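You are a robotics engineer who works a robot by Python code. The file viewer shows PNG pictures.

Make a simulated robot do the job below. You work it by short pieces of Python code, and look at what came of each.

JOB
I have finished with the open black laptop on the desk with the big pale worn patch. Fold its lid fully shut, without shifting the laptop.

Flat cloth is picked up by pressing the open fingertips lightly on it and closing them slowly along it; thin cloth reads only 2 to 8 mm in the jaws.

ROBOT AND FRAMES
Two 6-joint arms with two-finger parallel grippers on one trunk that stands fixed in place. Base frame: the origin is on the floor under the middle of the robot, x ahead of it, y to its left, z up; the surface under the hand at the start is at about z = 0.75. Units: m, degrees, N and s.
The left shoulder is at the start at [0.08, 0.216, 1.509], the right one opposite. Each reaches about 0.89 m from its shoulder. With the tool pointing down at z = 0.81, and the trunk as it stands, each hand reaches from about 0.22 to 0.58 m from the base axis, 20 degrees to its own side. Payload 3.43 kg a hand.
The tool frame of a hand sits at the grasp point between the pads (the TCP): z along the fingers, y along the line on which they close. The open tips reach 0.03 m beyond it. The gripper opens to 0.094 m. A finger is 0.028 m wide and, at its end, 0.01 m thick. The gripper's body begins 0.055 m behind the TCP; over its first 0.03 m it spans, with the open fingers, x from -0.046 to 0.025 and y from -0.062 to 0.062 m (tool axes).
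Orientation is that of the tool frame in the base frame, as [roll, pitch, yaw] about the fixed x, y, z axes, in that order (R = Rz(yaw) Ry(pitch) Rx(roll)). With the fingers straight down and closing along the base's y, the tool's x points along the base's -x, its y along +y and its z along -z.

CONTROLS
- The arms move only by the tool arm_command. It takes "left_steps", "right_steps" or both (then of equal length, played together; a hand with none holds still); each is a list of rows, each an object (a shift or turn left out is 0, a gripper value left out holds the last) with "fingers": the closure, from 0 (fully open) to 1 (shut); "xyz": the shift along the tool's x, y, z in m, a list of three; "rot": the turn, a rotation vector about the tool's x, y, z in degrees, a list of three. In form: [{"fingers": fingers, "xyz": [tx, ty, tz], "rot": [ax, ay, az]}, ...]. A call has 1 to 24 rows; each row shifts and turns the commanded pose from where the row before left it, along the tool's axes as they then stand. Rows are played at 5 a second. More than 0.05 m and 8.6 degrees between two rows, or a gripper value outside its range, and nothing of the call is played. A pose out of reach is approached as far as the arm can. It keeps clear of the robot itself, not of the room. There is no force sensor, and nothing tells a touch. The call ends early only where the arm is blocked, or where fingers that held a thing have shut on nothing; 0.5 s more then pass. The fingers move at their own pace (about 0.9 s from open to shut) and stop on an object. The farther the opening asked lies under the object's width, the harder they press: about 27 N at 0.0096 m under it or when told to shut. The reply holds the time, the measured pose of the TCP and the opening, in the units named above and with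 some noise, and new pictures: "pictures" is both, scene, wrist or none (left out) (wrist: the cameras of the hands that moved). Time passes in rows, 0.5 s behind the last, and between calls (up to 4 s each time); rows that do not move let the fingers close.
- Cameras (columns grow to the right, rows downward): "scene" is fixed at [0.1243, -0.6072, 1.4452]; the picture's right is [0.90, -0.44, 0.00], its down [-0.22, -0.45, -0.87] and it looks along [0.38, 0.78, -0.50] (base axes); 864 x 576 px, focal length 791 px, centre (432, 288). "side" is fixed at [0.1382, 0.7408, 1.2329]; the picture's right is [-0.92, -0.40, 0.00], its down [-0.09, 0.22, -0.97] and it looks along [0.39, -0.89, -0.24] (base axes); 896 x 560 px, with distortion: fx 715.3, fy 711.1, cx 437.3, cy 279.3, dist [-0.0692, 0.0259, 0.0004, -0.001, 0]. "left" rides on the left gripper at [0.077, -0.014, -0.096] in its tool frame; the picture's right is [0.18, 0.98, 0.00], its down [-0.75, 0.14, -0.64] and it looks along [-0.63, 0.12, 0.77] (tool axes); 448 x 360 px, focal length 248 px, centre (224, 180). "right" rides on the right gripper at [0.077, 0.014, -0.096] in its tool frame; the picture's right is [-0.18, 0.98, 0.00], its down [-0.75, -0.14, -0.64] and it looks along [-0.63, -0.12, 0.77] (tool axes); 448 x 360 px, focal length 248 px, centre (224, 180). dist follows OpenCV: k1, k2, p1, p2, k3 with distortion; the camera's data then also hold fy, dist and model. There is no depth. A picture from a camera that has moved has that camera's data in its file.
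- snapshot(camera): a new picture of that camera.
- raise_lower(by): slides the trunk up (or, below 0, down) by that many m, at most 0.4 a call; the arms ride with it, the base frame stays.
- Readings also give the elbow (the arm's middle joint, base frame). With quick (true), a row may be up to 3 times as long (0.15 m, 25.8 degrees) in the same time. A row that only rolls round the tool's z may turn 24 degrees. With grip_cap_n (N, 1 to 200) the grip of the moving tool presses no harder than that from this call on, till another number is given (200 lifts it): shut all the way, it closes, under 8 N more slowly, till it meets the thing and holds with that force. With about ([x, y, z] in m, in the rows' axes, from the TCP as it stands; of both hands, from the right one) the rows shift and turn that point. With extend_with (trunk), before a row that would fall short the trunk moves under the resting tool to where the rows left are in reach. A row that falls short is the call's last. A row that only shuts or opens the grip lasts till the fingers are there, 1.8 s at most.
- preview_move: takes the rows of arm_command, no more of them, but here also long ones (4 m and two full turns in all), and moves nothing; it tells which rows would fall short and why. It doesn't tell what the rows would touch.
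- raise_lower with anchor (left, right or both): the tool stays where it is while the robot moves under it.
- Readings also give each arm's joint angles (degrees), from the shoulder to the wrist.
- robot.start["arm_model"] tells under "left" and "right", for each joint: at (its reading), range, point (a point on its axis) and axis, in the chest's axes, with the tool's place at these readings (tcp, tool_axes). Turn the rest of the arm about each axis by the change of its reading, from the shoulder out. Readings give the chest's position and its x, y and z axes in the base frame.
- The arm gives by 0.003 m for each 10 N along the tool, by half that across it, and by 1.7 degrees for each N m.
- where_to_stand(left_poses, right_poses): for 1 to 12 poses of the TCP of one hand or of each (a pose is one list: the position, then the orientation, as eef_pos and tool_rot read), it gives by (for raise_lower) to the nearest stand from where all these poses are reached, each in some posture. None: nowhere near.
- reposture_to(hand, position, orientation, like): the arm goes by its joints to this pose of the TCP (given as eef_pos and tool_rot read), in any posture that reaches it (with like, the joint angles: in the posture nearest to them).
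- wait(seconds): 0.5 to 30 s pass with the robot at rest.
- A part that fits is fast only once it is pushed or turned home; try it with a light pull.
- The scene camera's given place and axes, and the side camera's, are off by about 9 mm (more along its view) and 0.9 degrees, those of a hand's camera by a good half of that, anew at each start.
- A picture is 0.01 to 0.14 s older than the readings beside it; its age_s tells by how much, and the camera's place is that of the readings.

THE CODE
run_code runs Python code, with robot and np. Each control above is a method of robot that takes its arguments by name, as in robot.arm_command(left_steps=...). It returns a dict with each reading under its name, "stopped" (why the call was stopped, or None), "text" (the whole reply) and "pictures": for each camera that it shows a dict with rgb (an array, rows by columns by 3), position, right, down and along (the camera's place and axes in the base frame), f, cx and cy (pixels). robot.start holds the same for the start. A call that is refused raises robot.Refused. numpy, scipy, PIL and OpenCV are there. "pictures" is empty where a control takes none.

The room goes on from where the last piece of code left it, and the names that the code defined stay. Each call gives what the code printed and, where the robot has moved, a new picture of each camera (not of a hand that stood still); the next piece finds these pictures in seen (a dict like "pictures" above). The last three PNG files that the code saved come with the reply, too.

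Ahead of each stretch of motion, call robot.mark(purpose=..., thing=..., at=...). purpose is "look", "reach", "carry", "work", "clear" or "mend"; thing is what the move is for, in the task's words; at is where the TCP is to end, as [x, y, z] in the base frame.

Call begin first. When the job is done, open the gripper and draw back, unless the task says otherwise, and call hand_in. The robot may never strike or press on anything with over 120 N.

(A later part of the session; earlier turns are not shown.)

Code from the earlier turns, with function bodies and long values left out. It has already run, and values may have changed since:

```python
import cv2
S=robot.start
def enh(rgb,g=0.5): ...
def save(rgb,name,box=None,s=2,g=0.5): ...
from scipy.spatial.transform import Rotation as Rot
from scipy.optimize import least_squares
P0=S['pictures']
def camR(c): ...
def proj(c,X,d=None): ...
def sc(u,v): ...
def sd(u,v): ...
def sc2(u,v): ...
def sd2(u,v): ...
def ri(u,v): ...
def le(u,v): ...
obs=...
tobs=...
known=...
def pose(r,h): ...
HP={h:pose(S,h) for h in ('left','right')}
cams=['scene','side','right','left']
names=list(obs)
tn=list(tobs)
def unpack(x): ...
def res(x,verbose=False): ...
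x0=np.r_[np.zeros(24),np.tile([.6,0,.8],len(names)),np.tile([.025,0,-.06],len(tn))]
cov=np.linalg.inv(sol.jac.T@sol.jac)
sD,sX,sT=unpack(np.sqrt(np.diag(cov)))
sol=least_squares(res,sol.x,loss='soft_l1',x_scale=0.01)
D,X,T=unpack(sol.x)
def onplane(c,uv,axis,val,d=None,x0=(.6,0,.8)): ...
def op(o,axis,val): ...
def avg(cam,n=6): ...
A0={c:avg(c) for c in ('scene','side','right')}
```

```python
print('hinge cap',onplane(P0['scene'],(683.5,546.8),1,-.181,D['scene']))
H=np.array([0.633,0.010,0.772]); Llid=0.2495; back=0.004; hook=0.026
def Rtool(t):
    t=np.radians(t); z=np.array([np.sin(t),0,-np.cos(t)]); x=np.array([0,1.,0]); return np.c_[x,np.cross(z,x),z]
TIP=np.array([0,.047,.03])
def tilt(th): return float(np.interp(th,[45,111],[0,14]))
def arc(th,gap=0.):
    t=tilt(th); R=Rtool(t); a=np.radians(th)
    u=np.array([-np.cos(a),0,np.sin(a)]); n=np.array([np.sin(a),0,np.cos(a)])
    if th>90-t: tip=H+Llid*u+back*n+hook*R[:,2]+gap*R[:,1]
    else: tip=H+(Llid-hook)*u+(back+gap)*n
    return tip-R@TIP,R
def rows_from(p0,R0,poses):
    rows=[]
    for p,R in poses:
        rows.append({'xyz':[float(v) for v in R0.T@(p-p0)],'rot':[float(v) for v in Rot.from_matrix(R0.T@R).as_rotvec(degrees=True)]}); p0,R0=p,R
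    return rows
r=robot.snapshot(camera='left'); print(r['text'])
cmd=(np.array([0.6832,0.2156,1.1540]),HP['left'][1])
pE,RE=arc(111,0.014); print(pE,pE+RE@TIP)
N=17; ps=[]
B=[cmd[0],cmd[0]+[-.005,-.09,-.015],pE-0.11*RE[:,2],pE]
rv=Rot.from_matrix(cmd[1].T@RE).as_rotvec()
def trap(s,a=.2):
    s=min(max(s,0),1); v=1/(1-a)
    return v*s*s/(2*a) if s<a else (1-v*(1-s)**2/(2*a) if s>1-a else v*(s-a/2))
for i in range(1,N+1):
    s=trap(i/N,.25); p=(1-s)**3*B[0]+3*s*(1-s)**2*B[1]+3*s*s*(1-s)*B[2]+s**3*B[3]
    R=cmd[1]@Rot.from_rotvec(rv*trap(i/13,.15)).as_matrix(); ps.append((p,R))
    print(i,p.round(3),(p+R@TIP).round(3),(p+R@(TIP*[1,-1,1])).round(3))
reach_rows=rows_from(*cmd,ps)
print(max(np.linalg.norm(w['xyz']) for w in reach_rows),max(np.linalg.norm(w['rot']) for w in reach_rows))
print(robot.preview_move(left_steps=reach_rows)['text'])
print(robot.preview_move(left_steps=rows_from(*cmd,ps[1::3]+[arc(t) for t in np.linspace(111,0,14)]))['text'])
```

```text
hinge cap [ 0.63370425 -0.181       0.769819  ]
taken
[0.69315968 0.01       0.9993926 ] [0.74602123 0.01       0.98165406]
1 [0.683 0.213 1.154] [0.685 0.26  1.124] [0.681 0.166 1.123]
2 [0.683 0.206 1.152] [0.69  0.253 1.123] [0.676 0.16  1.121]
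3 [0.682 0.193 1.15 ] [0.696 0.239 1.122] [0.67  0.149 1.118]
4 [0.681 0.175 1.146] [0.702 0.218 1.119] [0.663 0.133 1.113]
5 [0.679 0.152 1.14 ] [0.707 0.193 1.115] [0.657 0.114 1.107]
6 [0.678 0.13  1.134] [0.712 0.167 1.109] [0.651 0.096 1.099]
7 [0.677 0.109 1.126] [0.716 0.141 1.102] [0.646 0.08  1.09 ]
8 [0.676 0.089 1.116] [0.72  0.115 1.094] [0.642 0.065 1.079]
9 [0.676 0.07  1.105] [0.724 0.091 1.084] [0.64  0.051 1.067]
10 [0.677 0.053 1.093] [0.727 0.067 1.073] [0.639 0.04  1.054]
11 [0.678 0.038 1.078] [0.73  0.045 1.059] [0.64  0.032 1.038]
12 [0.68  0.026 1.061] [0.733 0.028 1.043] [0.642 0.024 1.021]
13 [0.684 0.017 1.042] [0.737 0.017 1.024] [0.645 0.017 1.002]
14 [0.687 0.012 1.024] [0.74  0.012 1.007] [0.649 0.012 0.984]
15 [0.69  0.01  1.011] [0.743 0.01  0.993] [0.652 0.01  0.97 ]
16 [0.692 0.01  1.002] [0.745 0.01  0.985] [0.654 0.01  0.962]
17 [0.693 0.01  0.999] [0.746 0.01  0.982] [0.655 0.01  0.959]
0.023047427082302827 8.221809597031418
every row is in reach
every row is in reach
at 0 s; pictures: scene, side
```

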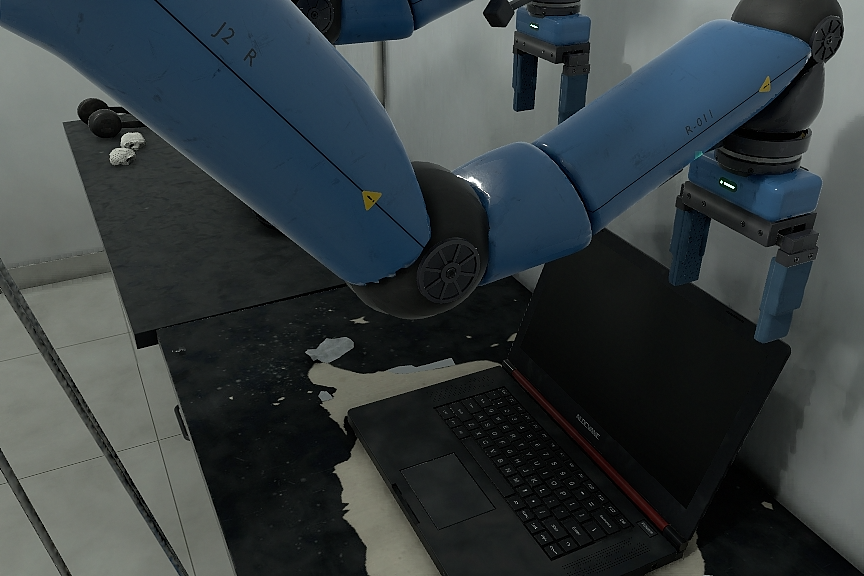

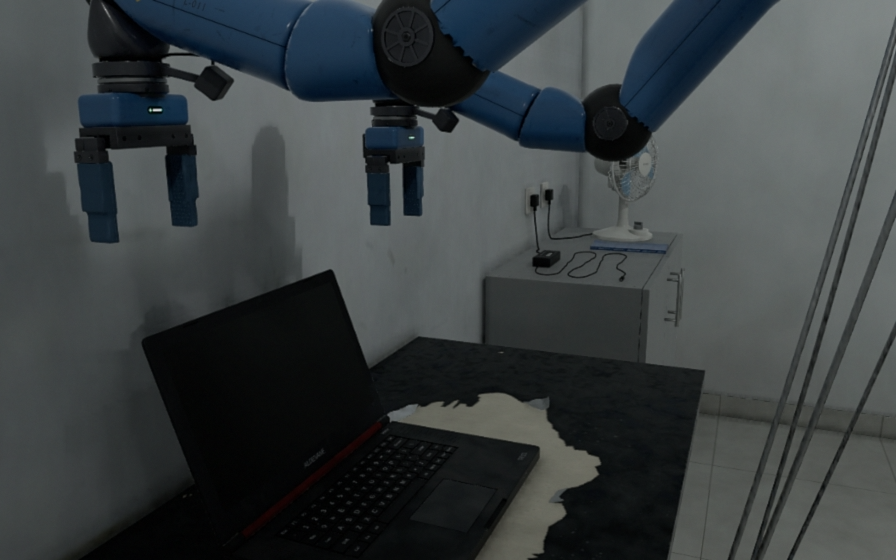

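```python
H=np.array([0.6335,0.010,0.7705]); Llid=0.2505; back=0.005
pE,RE=arc(111,0.013)
B=[cmd[0],cmd[0]+[-.003,-.09,-.015],pE+[-.016,0,.105],pE]; ps=[]
for i in range(1,N+1):
    s=trap(i/N,.25); p=(1-s)**3*B[0]+3*s*(1-s)**2*B[1]+3*s*s*(1-s)*B[2]+s**3*B[3]
    ps.append((p,cmd[1]@Rot.from_rotvec(rv*trap(i/13,.15)).as_matrix()))
rows=rows_from(*cmd,ps)
pv=robot.preview_move(left_steps=rows)['text']; print(pv)
if 'every row is in reach' in pv:
    robot.mark(purpose='reach',thing='lid of the black laptop',at=[float(v) for v in pE])
    r=robot.arm_command(left_steps=rows); cmd=ps[-1]; print(r['text']); print(cmd[0],Rot.from_matrix(cmd[1]).as_euler('xyz',degrees=True))
```

```text
every row is in reach
clock: 3.7
left_eef_pos: [0.6951, 0.0106, 0.9995]
left_tool_rot: [166.1, 0.0, 89.9]
left_gripper_width: 0.0939
left_joint angles: [-20.1, 49.0, 0.0, 29.4, -5.2, -65.4, -68.4]
left_elbow: [0.3604, 0.1131, 1.2992]
right_eef_pos: [0.6104, -0.1869, 1.115]
right_tool_rot: [-180.0, 0.0, -180.0]
right_gripper_width: 0.094
right_joint angles: [-3.1, 32.5, 0.0, 81.8, 0.0, -114.3, 3.1]
right_elbow: [0.3064, -0.202, 1.2214]
left joints allow a turn about the tool's z of: [100.0, -240.0]
trunk travel left (down, up): [-0.84, 0.0]
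chest position: [0.0009, 0.0001, 1.5076]
chest axes: [[1.0, 0.0, -0.0003], [0.0, 1.0, 0.0], [0.0003, 0.0, 1.0]]
[0.69398133 0.01       0.9982259 ] [166.   0.  90.]
at 4 s; pictures: scene, left, side
```

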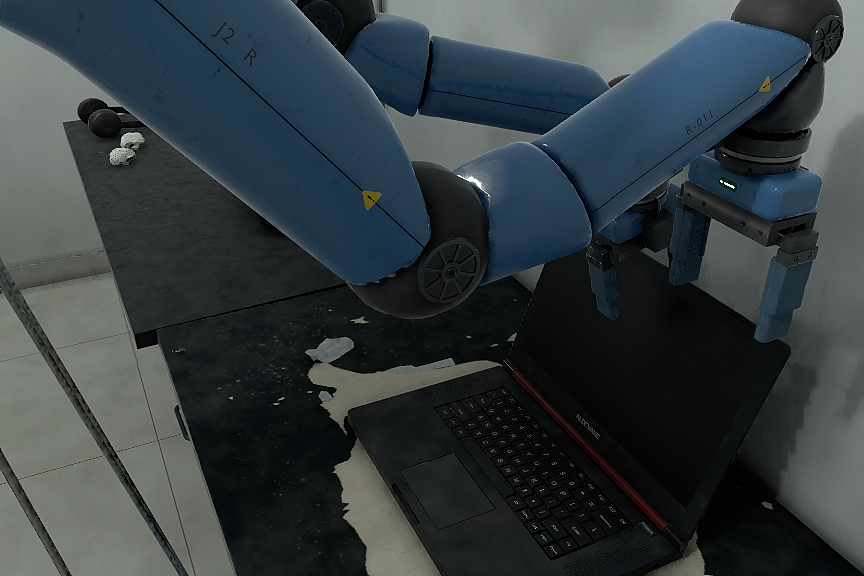

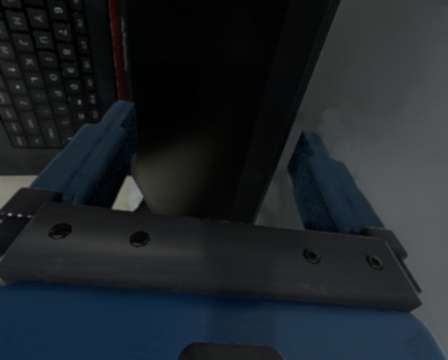

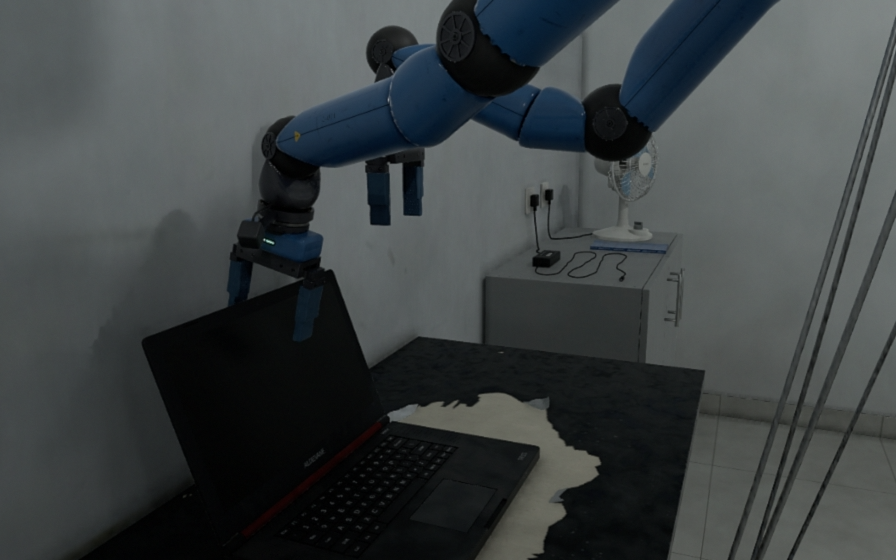

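```python
def gray(a): return cv2.cvtColor(np.asarray(a).astype(np.float32),cv2.COLOR_RGB2GRAY)
def shift(cam,pic,box,m=25):
    x0,y0,x1,y1=box; t=gray(A0[cam]['rgb'])[y0:y1,x0:x1]; g=np.pad(gray(pic['rgb']),m,mode='edge')[y0:y1+2*m,x0:x1+2*m]
    c=cv2.matchTemplate(g,t,cv2.TM_CCOEFF_NORMED); j,i=np.unravel_index(c.argmax(),c.shape)
    f=lambda a,b,d:(a-d)/(2*(a-2*b+d))
    try: return round(float(i-m+f(*c[j,i-1:i+2])),2),round(float(j-m+f(*c[j-1:j+2,i])),2),round(float(c.max()),2)
    except Exception: return i-m,j-m,c.max()
print('lid back edge seen by hand',[onplane(seen['left'],uv,2,1.003,None,(.72,0,1)).round(4) for uv in ((339,0),(256,220))])
p1,R1=arc(108.7)
ps=[(cmd[0]+(p1-cmd[0])*s,cmd[1]@Rot.from_rotvec(Rot.from_matrix(cmd[1].T@R1).as_rotvec()*s).as_matrix()) for s in (.25,.5,.7,.87,1)]
robot.mark(purpose='work',thing='lid of the black laptop',at=[float(v) for v in p1])
r=robot.arm_command(left_steps=rows_from(*cmd,ps),pictures='both'); cmd=ps[-1]; print(r['left_eef_pos'],r['left_tool_rot'],r['left_gripper_width'],r['stopped'],cmd[0])
pc=r['pictures']; print(pc.keys())
print('base',shift('scene',pc['scene'],(440,400,600,540)),'lid corner',shift('scene',pc['scene'],(775,343,800,375)))
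```

```text
lid back edge seen by hand [array([0.7182, 0.0852, 1.003 ]), array([ 0.7201, -0.0222,  1.003 ])]
[0.6736, 0.01, 0.9996] [166.0, 0.0, 90.0] 0.0939 None [0.67191594 0.01       0.99908079]
dict_keys(['scene', 'left'])
base (-0.01, 0.0, 0.98) lid corner (-3.68, 0.47, 0.95)
at 5 s; pictures: scene, left, side
```

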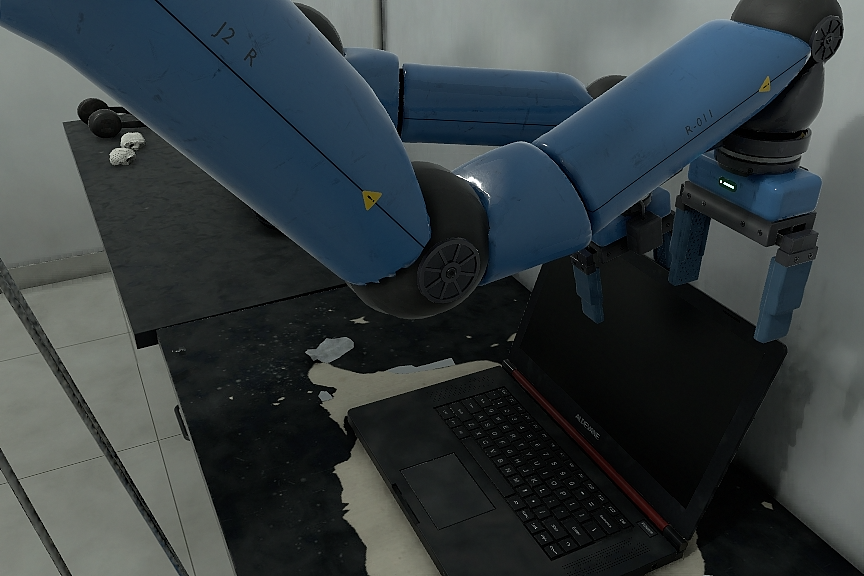

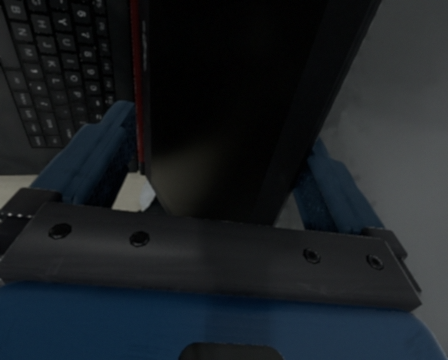

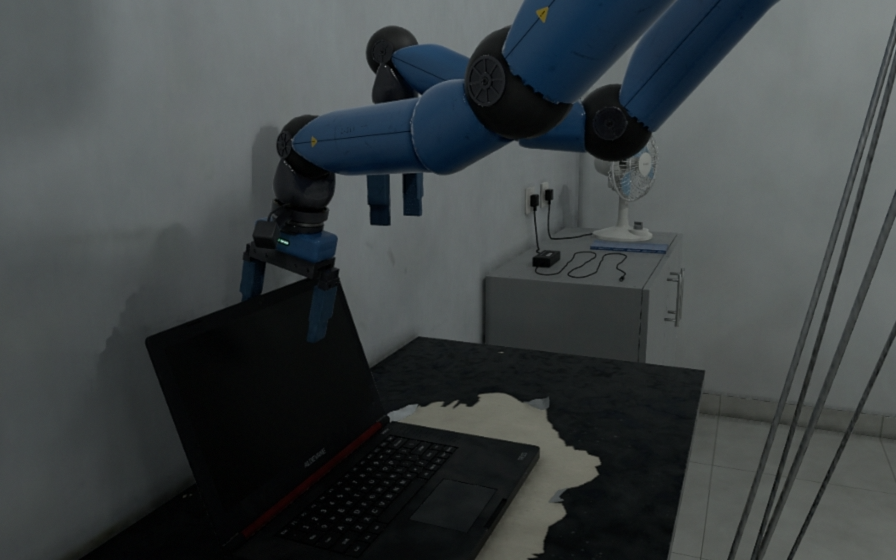

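```python
ths=[108.7+(25-108.7)*trap(i/24,.15) for i in range(1,25)]
ps=[]
for t in ths:
    hook=float(np.interp(t,[25,108.7],[.029,.026])); ps.append(arc(t))
rows=rows_from(*cmd,ps); pv=robot.preview_move(left_steps=rows)['text']; print(pv)
if 'every row is in reach' in pv:
    robot.mark(purpose='work',thing='lid of the black laptop',at=[float(v) for v in ps[-1][0]])
    r=robot.arm_command(left_steps=rows,pictures='both'); cmd=ps[-1]; print(r['left_eef_pos'],r['left_tool_rot'],r['left_gripper_width'],r['stopped'],cmd[0])
    pc=r['pictures']; print('base corner',shift('scene',pc['scene'],(346,405,372,440)))
```

```text
every row is in reach
[0.3875, 0.0111, 0.8967] [179.9, -0.3, 90.1] 0.0939 None [0.38786592 0.01       0.89864148]
base corner (23.83, -7.07, 0.79)
at 10 s; pictures: scene, left, side
```

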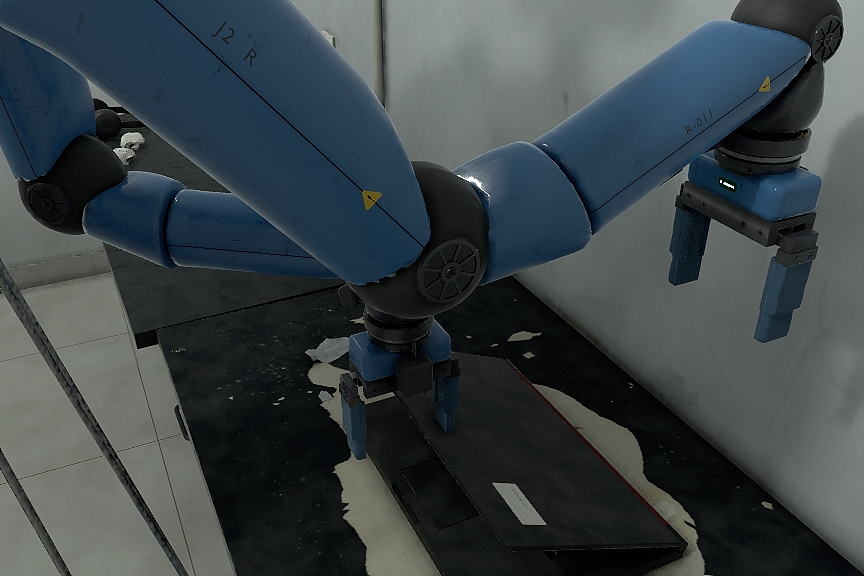

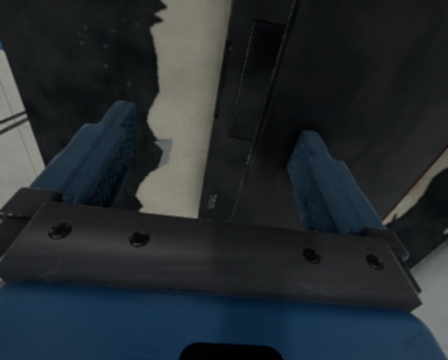

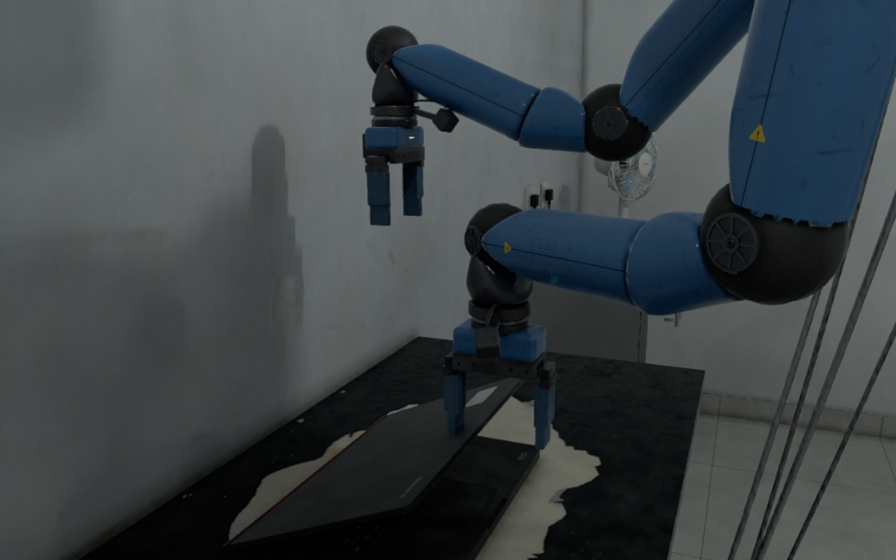

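```python
A1={c:avg(c,4) for c in ('scene','side')}
print('base notch',shift('scene',A1['scene'],(385,478,425,535),10),'side',shift('side',A1['side'],(505,450,545,475),10))
save(A1['scene']['rgb'],'a.png',(340,330,720,576),4,0.45)
save(A1['side']['rgb'],'b.png',(210,350,590,560),4,0.45)
def lidpt(th,y,rr=Llid,nn=0):
    a=np.radians(th); return np.array([H[0]-rr*np.cos(a)+nn*np.sin(a),y,H[2]+rr*np.sin(a)+nn*np.cos(a)])
for th in (23,24,25,26):
    print(th,'scene',((proj(P0['scene'],[lidpt(th,-.181,nn=.005)],D['scene'])-[340,330])*4).round(),'side',((proj(P0['side'],[lidpt(th,.2,nn=.005),lidpt(th,-.181,nn=.005)],D['side'])-[210,350])*4).round().tolist())
```

```text
base notch (0.05, -0.04, 0.99) side (-0.07, 0.09, 1.0)
23 scene [[664. 893.]] side [[814.0, 648.0], [1281.0, 107.0]]
24 scene [[672. 878.]] side [[807.0, 631.0], [1276.0, 96.0]]
25 scene [[680. 863.]] side [[799.0, 614.0], [1271.0, 85.0]]
26 scene [[688. 848.]] side [[791.0, 598.0], [1266.0, 74.0]]
at 10 s; pictures: a.png, b.png
```

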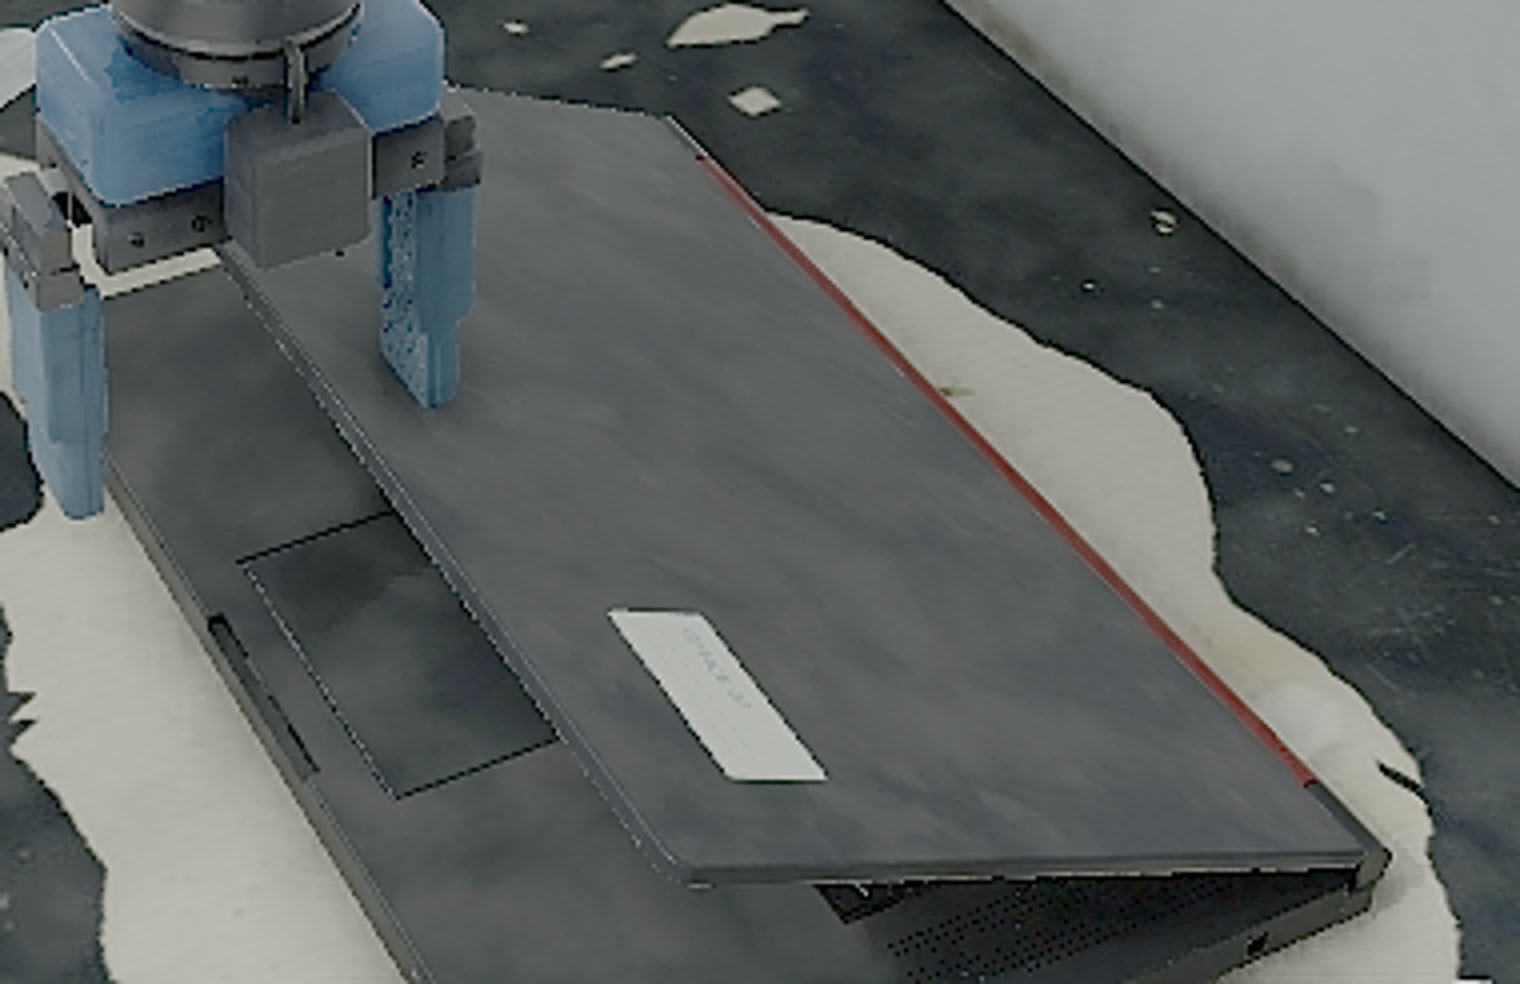

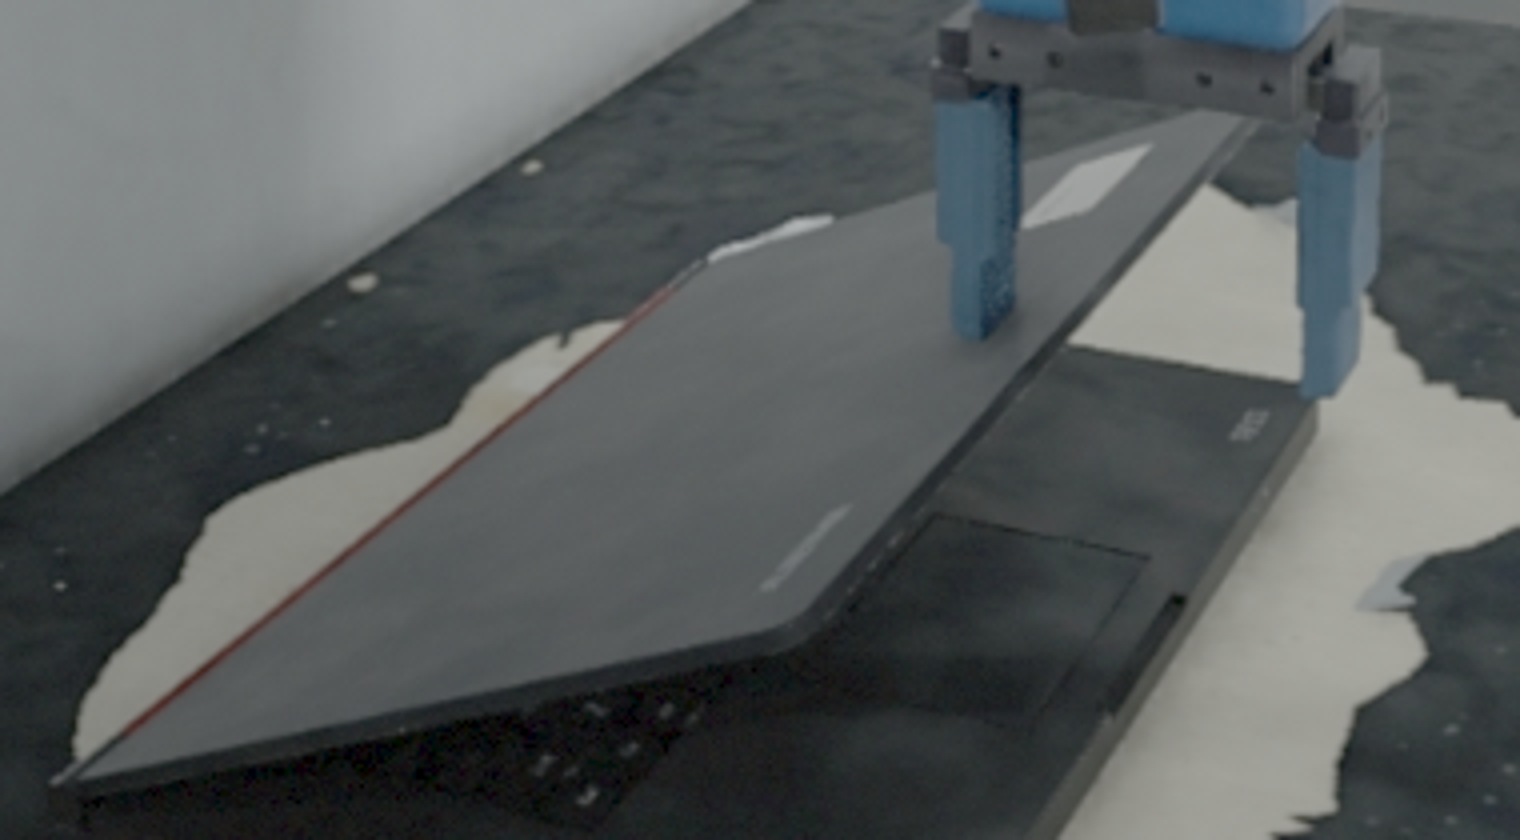

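```python
hook=.029
ps=[arc(t) for t in (23.5,20.5,17,13.5,10,7,4.5,2.6,1.3,.5,0)]
rows=rows_from(*cmd,ps); pv=robot.preview_move(left_steps=rows)['text']; print(pv)
if 'every row is in reach' in pv:
    robot.mark(purpose='work',thing='lid of the black laptop',at=[float(v) for v in ps[-1][0]])
    r=robot.arm_command(left_steps=rows); cmd=ps[-1]; print(r['left_eef_pos'],r['left_tool_rot'],r['left_gripper_width'],r['stopped'],cmd[0])
    A2={c:avg(c,4) for c in ('scene','side')}
    save(A2['scene']['rgb'],'a.png',(340,330,720,576),4,0.45)
    save(A2['side']['rgb'],'b.png',(430,420,570,560),8,0.45)
```

```text
every row is in reach
[0.364, 0.0107, 0.807] [179.8, -0.1, 90.1] 0.0939 None [0.365  0.01   0.8055]
at 13 s; pictures: scene, left, side, a.png, b.png
```

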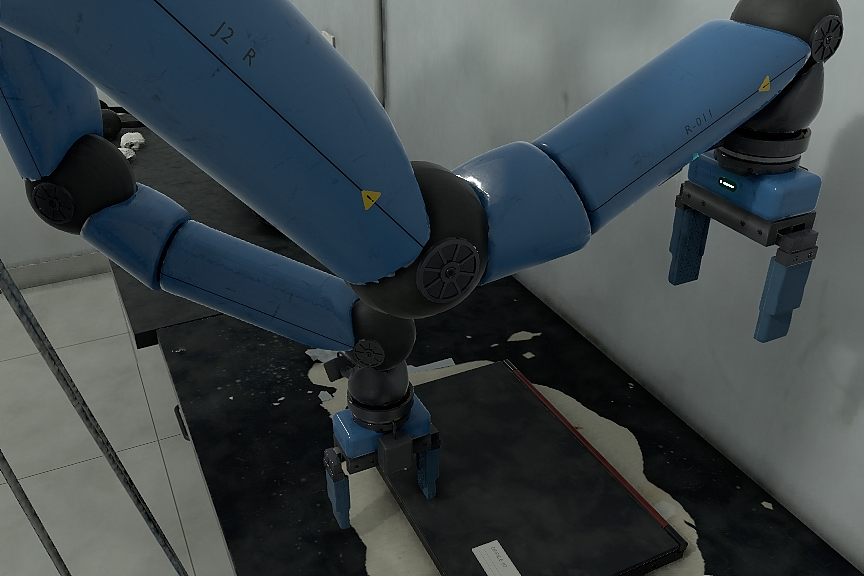

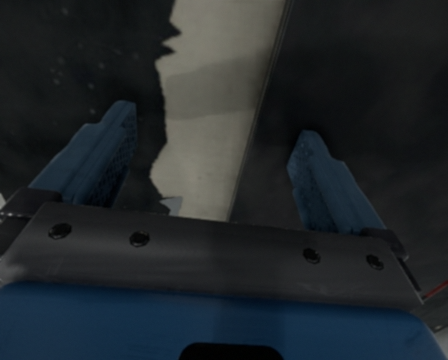

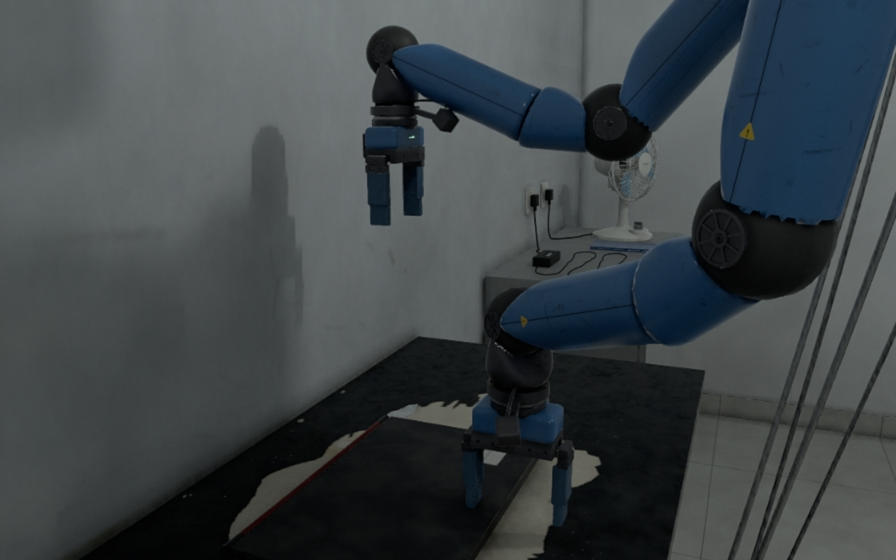

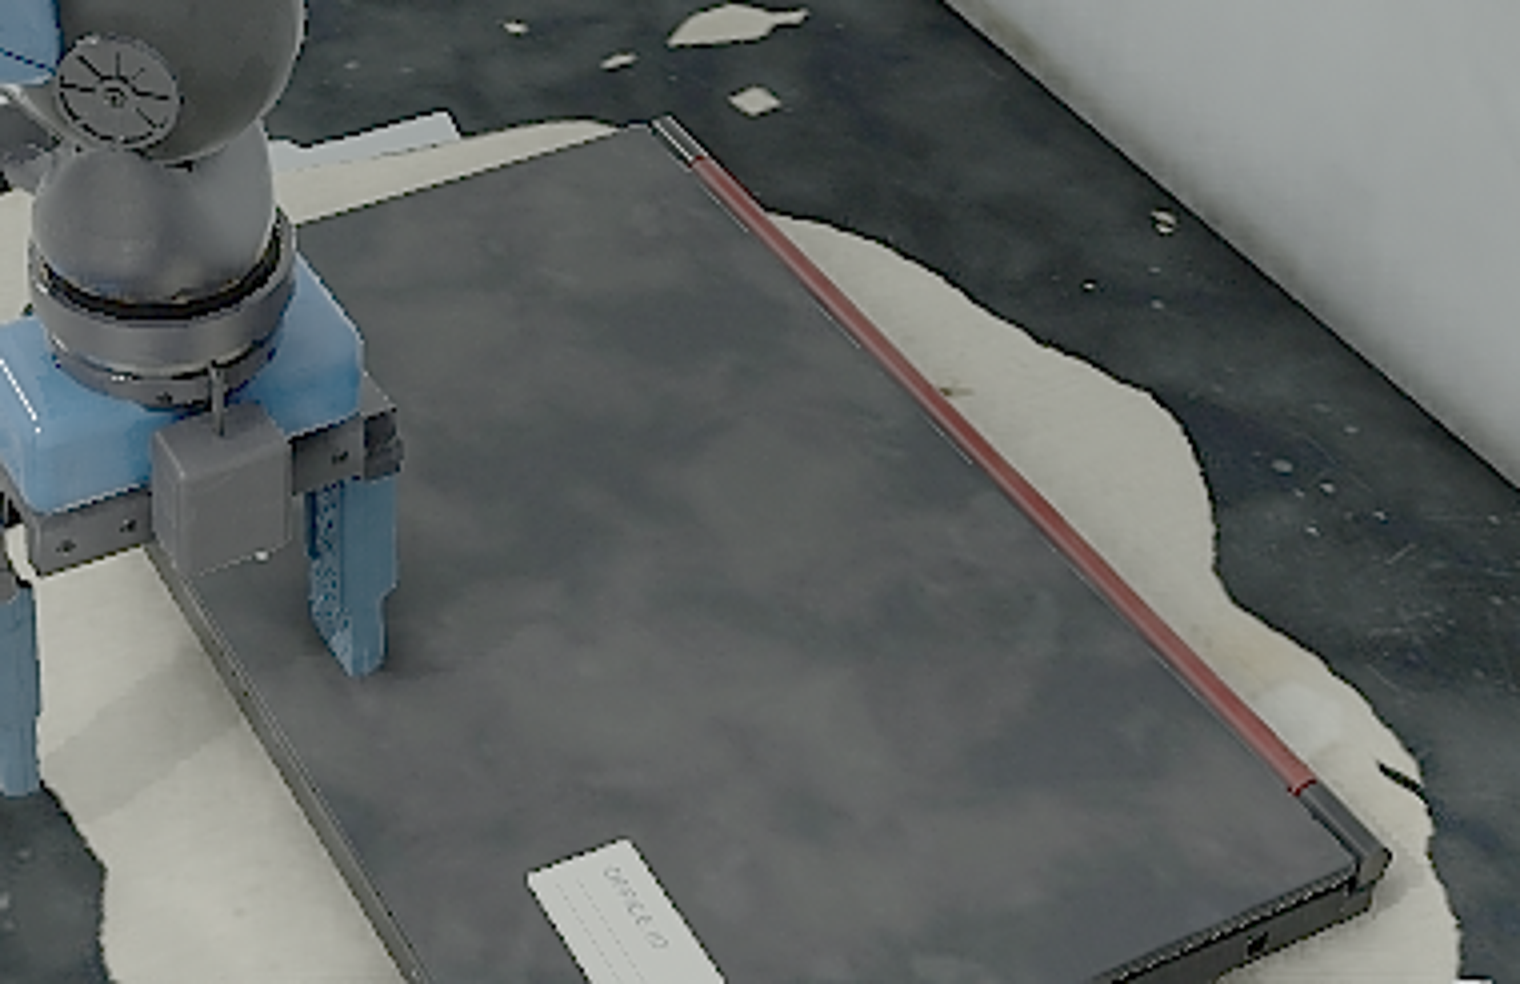

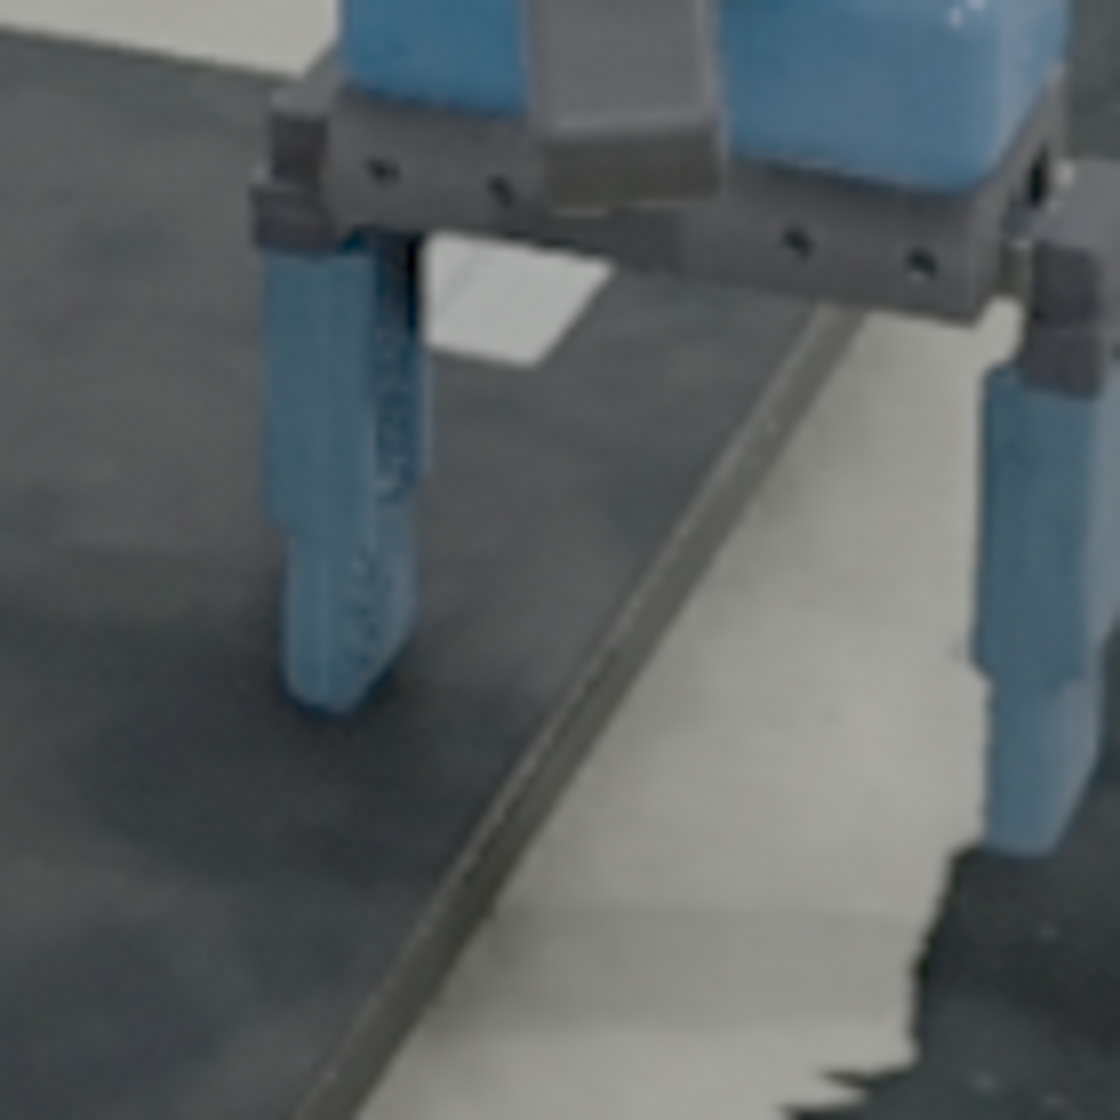

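```python
def edge(img,cols,r0,r1):
    g=gray(img); out=[]
    for c in cols:
        a=int(r0(c)); col=g[a-4:a+6,c]; d=-np.diff(col); k=d.argmax(); w=np.clip(d[max(k-1,0):k+2],0,None)
        out.append((c+.5,a-4+1+np.dot(w,np.arange(max(k-1,0),max(k-1,0)+len(w)))/w.sum()))
    return np.array(out)
el=edge(A2['scene']['rgb'],range(420,484,2),lambda c:np.interp(c,[414,501],[385.5,361.5]),None)
eb=edge(A0['scene']['rgb'],range(420,484,2),lambda c:np.interp(c,[351,501],[408.5,366]),None)
for n,e in(('lid',el),('base',eb)):
    Q=np.array([onplane(P0['scene'],uv,1,.2003,D['scene']) for uv in e]); k=np.polyfit(Q[:,0],Q[:,2],1)
    print(n,'angle',round(-np.degrees(k[0]),2),'z',Q[:,2].mean().round(4),'x',Q[[0,-1],0].round(3))
print('port',shift('scene',A2['scene'],(645,560,684,576),6))
```

```text
lid angle 0.2 z 0.7767 x [0.497 0.596]
base angle 0.23 z 0.7693 x [0.497 0.596]
port (0.01, -0.0, 0.99)
at 13 s; pictures: none, as the robot has not moved
```

```python
ps=[(cmd[0]+np.array([0,0,d]),cmd[1]) for d in (.008,.028,.058,.09,.117,.134,.14)]
rows=rows_from(*cmd,ps); pv=robot.preview_move(left_steps=rows)['text']; print(pv)
if 'every row is in reach' in pv:
    robot.mark(purpose='clear',thing='black laptop',at=[float(v) for v in ps[-1][0]])
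    r=robot.arm_command(left_steps=rows); cmd=ps[-1]; print(r['left_eef_pos'],r['stopped'])
    A3={c:avg(c,4) for c in ('scene','side')}
    save(A3['side']['rgb'],'b.png',(210,380,590,560),4,0.45)
    e=edge(A3['scene']['rgb'],range(444,484,2),lambda c:np.interp(c,[414,501],[385.5,361.5]),None)
    print('lid edge change px',(e[:,1]-el[-len(e):,1]).round(2))
    print('port',shift('scene',A3['scene'],(645,560,684,576),6))
```

```text
every row is in reach
[0.3646, 0.0095, 0.9461] None
lid edge change px [ 0.   -0.    0.   -0.01  0.   -0.01  0.02  0.    0.    0.    0.02 -0.01
  0.   -0.02  0.   -0.01  0.    0.03 -0.    0.  ]
port (0.01, -0.0, 0.99)
at 15 s; pictures: scene, left, side, b.png
```

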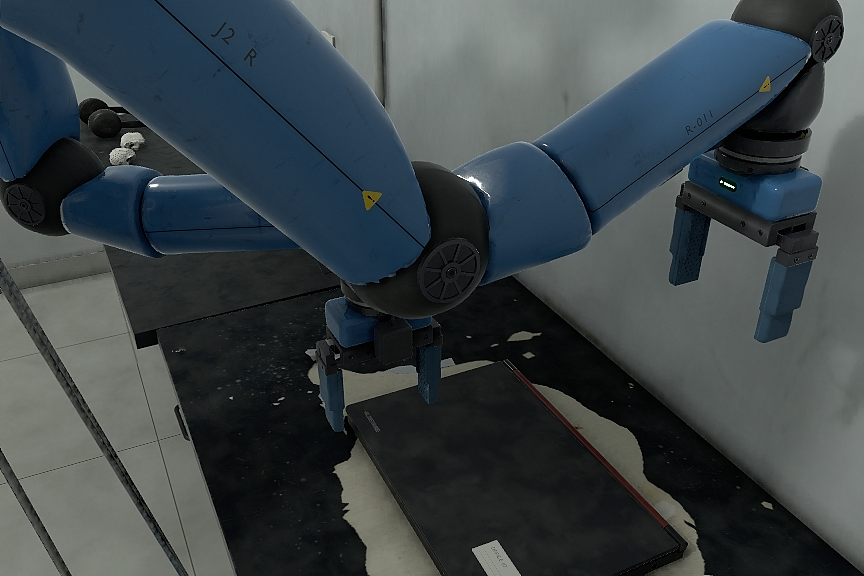

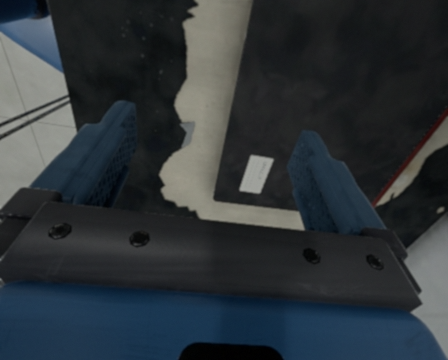

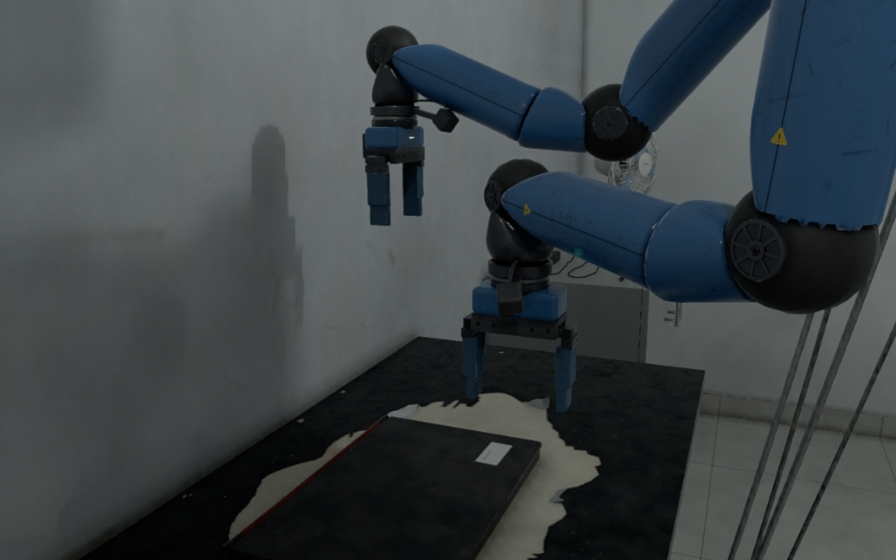

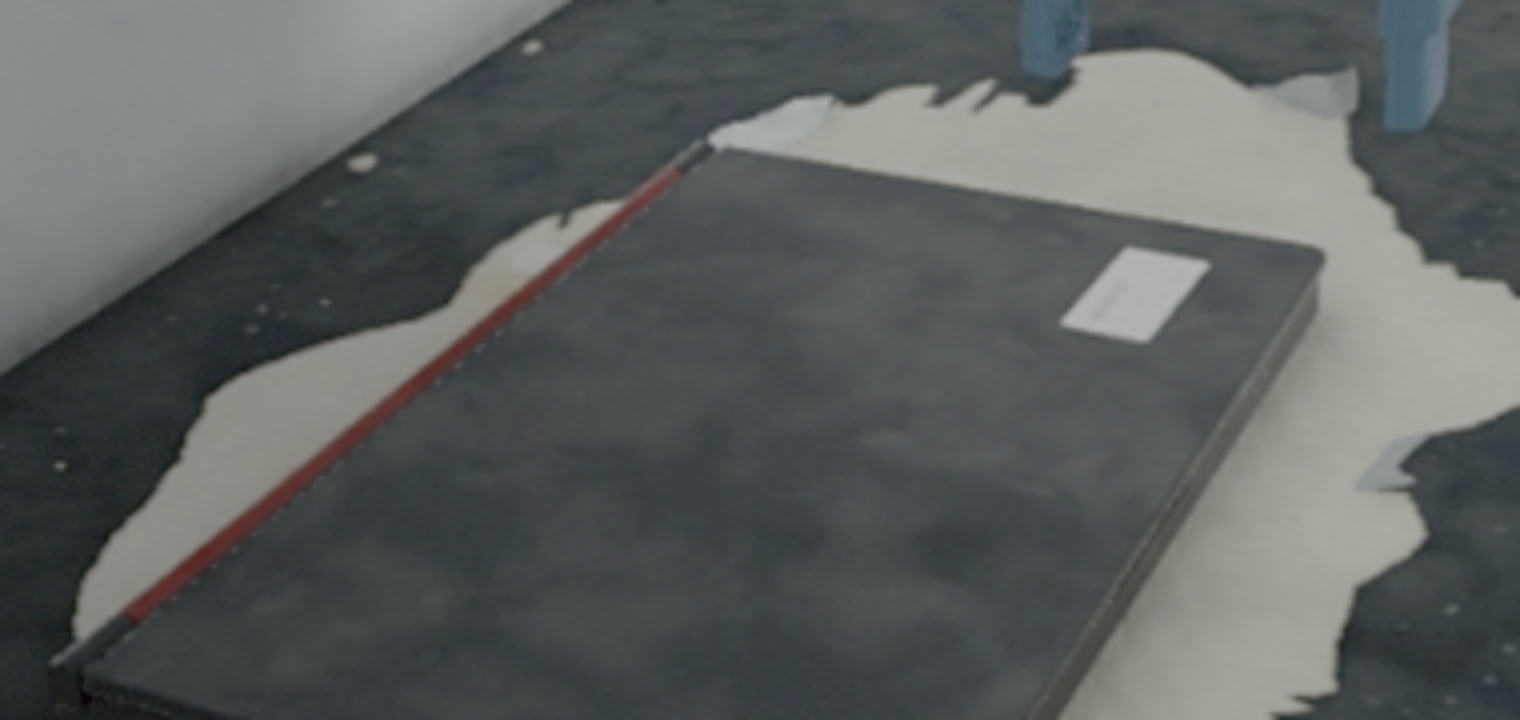

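Request:
hand_in()

```text
Handed in.
```

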